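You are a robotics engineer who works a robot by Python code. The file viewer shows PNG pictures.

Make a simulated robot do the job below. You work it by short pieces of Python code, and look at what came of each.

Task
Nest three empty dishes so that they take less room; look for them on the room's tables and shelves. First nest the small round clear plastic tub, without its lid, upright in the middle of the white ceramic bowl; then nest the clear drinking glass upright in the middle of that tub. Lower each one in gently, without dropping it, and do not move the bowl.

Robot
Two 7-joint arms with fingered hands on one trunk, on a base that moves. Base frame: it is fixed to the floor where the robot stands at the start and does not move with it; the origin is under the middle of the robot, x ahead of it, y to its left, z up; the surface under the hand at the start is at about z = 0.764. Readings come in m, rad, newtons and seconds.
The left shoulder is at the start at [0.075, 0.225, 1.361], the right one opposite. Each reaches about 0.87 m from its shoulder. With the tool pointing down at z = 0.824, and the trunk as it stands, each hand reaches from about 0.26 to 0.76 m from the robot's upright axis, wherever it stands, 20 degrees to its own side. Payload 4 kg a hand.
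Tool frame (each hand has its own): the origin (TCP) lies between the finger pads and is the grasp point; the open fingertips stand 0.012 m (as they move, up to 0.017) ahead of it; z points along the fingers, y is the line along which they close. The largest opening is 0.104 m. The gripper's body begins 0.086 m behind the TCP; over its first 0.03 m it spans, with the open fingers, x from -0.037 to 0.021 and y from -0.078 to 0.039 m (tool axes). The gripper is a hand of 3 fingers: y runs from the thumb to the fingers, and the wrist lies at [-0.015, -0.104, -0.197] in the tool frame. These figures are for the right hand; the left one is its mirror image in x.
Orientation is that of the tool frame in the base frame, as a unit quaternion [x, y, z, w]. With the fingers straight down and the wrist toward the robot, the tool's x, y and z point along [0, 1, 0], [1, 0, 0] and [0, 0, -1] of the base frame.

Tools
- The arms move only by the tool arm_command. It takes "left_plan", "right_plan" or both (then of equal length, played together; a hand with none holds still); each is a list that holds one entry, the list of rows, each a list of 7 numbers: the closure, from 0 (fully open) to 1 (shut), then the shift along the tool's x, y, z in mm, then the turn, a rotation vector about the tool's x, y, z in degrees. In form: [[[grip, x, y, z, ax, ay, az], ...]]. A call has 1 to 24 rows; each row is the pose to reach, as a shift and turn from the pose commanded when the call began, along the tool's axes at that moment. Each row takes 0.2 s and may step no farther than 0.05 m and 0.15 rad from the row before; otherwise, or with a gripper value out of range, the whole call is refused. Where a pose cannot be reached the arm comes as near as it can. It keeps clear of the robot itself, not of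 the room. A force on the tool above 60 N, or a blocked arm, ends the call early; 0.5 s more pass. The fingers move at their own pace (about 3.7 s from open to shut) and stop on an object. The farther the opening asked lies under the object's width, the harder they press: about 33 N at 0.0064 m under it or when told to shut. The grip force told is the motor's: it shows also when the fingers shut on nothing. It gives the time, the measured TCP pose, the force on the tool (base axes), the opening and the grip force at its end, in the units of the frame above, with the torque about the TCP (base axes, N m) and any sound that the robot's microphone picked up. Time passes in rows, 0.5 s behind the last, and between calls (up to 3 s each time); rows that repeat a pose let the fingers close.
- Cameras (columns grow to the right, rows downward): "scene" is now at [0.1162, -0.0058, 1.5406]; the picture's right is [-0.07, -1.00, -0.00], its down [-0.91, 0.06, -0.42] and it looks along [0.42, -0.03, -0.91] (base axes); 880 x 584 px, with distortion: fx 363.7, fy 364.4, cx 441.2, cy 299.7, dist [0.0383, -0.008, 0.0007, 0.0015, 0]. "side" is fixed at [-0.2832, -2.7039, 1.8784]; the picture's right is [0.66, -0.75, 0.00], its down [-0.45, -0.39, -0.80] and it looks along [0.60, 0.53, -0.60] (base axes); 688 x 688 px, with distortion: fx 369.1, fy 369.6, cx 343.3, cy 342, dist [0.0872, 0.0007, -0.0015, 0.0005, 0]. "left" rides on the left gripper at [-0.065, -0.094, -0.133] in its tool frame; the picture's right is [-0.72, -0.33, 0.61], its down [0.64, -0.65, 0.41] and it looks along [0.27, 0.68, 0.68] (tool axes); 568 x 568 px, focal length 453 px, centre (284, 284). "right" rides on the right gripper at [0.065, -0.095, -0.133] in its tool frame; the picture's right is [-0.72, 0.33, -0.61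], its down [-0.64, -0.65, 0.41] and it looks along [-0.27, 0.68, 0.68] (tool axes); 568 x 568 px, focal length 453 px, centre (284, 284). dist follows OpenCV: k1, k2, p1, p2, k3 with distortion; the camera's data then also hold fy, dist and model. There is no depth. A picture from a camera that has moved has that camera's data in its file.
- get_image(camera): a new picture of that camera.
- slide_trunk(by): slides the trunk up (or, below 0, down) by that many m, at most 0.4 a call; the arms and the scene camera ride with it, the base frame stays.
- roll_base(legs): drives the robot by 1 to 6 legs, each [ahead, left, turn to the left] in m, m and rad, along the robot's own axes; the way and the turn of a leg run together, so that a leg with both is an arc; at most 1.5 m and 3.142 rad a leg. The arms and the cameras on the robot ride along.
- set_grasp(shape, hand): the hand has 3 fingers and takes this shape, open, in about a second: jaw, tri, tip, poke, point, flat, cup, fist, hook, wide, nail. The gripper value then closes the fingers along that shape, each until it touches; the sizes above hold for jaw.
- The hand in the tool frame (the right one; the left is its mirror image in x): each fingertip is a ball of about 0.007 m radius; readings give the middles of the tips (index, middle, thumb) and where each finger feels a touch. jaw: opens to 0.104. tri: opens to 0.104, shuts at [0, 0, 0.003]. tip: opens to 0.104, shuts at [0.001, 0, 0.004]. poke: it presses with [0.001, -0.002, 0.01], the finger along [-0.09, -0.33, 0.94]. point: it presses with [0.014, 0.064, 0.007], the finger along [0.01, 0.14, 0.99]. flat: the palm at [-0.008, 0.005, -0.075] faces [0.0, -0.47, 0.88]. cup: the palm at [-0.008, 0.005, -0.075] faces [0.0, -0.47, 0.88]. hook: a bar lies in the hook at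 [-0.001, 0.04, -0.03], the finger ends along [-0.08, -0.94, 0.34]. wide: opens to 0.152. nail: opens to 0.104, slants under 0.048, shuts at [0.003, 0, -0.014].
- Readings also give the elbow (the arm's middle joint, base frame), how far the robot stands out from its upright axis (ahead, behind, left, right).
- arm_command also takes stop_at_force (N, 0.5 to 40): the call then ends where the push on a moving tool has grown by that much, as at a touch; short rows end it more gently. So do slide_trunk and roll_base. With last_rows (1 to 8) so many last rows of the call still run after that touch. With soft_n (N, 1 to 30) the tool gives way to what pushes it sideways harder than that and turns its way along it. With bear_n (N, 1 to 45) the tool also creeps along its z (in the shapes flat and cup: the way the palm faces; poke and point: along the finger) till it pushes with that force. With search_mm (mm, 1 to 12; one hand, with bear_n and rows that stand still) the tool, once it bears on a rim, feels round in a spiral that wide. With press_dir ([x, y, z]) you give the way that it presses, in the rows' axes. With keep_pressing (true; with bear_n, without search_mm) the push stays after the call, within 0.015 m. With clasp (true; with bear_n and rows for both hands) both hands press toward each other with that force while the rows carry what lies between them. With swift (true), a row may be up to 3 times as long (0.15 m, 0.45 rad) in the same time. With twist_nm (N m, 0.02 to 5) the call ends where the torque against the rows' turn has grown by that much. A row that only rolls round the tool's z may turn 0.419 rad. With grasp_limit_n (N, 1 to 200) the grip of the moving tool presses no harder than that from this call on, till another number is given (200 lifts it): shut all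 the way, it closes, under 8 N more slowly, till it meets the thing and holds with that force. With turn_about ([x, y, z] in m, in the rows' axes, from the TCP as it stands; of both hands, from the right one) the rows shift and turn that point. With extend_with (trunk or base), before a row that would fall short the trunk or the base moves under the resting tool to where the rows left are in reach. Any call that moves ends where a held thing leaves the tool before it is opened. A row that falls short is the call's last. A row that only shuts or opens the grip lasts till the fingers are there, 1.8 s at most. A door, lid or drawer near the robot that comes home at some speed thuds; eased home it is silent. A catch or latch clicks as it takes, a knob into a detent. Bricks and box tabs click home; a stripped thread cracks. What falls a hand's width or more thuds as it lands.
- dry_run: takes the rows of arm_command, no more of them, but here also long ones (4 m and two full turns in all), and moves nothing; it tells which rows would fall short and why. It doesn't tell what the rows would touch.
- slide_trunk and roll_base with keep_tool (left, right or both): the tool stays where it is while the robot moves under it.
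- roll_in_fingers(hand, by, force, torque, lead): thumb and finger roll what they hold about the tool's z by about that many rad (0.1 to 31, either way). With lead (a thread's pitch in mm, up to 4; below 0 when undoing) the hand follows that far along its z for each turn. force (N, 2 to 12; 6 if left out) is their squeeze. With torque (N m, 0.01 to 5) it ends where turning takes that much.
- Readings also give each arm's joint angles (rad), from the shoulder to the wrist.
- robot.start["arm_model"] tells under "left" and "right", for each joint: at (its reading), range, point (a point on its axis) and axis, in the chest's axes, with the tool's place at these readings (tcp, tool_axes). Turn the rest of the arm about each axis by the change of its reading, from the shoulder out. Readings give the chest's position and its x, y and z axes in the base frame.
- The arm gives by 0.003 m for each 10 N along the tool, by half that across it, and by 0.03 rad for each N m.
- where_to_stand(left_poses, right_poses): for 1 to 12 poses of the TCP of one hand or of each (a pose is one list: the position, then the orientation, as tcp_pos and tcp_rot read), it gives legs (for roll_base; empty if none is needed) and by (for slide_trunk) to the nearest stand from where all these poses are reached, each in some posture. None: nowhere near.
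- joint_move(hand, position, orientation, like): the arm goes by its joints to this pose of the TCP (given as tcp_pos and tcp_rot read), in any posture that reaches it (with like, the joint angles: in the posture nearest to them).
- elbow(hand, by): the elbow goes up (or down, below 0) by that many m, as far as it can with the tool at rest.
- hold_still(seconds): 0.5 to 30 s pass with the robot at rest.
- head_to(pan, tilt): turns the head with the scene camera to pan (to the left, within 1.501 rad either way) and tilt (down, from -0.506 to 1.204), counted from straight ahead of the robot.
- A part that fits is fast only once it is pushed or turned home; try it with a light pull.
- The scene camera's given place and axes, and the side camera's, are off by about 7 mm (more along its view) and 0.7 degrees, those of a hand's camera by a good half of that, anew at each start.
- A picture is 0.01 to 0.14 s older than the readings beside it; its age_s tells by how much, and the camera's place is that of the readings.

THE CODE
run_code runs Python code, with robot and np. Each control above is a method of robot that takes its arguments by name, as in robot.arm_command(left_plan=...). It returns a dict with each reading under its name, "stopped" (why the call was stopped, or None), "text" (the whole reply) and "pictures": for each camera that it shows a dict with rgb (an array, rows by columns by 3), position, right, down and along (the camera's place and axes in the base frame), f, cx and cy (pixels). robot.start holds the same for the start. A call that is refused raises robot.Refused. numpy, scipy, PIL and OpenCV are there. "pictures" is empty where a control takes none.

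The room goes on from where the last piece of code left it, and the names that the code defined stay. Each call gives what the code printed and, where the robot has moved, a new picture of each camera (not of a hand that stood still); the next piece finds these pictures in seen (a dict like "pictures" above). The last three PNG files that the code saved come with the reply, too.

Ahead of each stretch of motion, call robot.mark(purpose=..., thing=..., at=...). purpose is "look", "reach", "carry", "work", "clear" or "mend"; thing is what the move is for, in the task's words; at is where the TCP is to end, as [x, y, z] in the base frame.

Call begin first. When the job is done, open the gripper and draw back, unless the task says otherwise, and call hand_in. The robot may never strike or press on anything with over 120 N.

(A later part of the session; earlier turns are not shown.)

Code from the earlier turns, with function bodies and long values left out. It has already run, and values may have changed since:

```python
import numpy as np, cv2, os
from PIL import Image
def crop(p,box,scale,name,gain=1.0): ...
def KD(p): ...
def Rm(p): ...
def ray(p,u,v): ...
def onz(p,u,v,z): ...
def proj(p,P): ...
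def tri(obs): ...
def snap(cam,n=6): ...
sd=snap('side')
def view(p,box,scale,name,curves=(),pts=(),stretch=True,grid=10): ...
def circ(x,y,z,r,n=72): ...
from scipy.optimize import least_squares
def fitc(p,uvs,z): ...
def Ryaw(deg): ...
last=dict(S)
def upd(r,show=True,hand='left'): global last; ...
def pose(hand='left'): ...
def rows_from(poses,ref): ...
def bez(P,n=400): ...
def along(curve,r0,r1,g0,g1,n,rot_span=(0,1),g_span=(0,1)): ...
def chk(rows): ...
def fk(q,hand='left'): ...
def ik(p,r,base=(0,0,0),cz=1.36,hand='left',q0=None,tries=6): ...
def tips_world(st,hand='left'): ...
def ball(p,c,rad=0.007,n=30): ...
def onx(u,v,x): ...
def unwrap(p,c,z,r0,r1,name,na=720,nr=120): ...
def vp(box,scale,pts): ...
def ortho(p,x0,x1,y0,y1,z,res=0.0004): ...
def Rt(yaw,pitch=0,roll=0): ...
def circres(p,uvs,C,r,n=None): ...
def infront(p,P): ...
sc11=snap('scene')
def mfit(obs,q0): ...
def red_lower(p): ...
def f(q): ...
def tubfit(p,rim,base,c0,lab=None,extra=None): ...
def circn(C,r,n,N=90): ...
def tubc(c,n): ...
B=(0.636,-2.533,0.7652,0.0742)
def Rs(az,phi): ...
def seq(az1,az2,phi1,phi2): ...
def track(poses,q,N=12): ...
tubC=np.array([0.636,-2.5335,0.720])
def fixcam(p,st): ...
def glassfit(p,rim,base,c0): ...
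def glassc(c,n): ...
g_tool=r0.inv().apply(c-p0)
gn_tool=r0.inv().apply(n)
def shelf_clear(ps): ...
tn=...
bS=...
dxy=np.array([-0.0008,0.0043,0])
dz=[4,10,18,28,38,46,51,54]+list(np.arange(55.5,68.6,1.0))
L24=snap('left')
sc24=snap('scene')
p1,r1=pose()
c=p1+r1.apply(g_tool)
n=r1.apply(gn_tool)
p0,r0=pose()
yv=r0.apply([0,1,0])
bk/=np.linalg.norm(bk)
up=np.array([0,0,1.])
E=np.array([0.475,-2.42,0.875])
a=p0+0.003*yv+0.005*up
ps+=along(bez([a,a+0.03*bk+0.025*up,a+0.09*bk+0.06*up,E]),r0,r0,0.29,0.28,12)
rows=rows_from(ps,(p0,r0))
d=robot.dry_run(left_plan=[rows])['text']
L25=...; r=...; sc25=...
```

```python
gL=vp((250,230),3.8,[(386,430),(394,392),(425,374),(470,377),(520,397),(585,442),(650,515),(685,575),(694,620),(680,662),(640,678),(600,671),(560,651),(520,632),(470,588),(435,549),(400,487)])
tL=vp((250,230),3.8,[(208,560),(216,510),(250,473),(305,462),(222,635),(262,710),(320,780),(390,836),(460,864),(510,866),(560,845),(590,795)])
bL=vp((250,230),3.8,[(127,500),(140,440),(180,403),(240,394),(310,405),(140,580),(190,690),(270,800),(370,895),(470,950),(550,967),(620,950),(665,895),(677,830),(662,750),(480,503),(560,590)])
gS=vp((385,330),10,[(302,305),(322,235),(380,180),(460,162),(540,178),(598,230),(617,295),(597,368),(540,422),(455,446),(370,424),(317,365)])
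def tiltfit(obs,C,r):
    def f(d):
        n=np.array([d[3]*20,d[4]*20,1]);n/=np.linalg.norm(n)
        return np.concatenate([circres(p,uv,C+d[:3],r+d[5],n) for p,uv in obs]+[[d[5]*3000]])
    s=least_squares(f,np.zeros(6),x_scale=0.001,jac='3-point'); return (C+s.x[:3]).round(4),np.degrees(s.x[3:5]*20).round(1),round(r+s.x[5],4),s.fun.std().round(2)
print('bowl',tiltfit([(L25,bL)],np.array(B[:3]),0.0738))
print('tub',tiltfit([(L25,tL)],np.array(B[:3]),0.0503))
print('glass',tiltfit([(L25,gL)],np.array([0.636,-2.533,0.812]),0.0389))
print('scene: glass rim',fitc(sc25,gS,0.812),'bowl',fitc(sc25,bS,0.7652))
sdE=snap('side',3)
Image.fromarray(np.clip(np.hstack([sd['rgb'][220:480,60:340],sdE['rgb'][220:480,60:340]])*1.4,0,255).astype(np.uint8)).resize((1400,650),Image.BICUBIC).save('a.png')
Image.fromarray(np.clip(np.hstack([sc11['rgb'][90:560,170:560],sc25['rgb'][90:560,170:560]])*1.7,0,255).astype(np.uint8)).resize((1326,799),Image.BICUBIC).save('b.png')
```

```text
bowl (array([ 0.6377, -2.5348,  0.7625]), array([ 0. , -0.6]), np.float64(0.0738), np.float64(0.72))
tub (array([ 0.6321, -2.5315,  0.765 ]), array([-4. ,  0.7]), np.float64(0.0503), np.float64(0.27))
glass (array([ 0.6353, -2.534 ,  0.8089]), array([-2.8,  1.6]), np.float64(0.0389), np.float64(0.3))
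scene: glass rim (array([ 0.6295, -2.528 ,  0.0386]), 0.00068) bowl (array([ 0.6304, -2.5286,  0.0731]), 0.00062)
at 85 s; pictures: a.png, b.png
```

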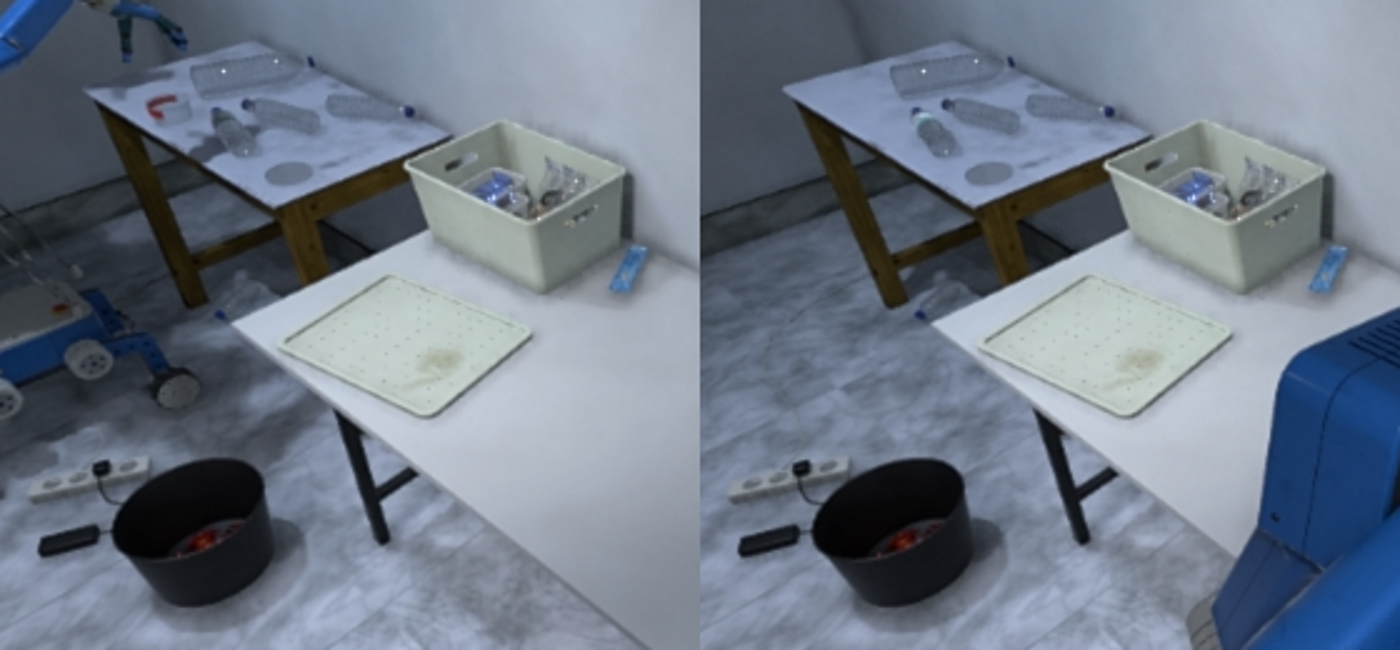

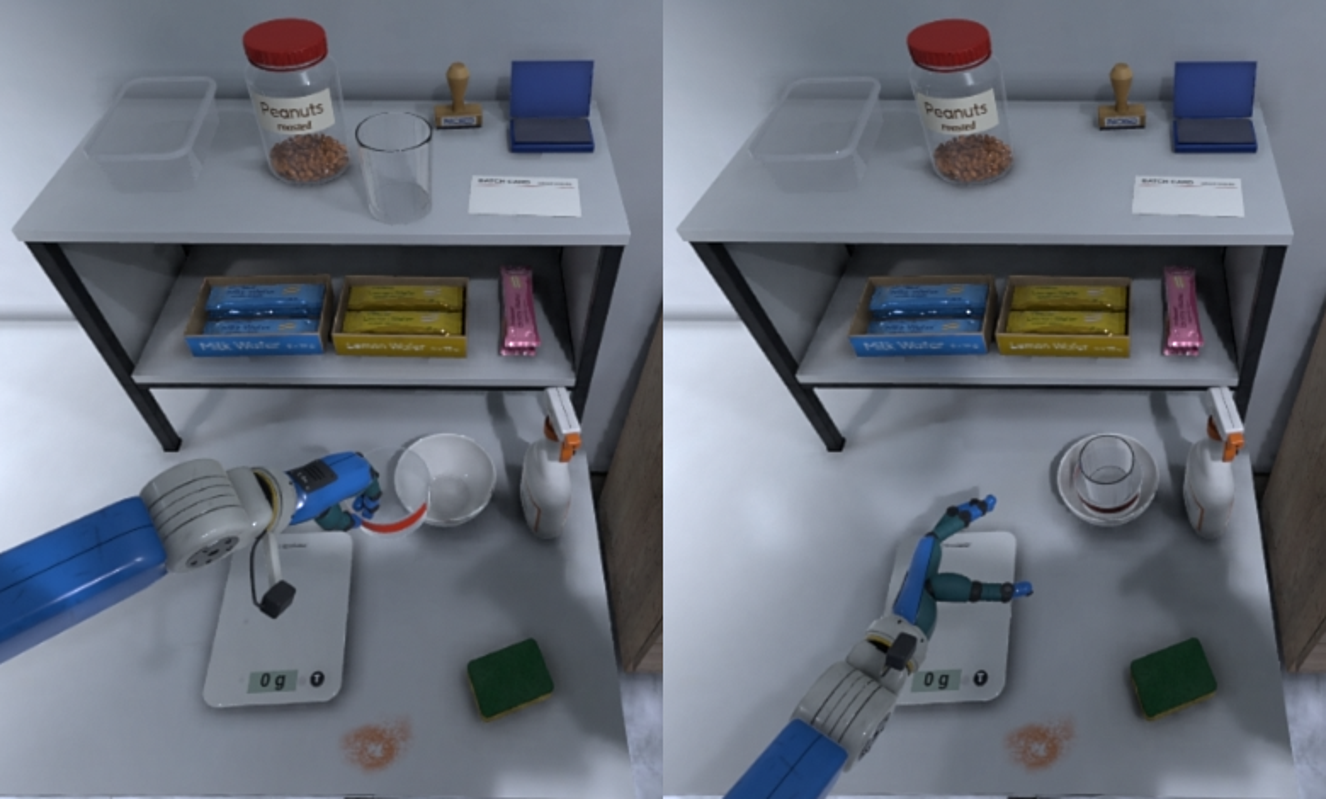

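Request:
hand_in()

```text
Handed in.
```

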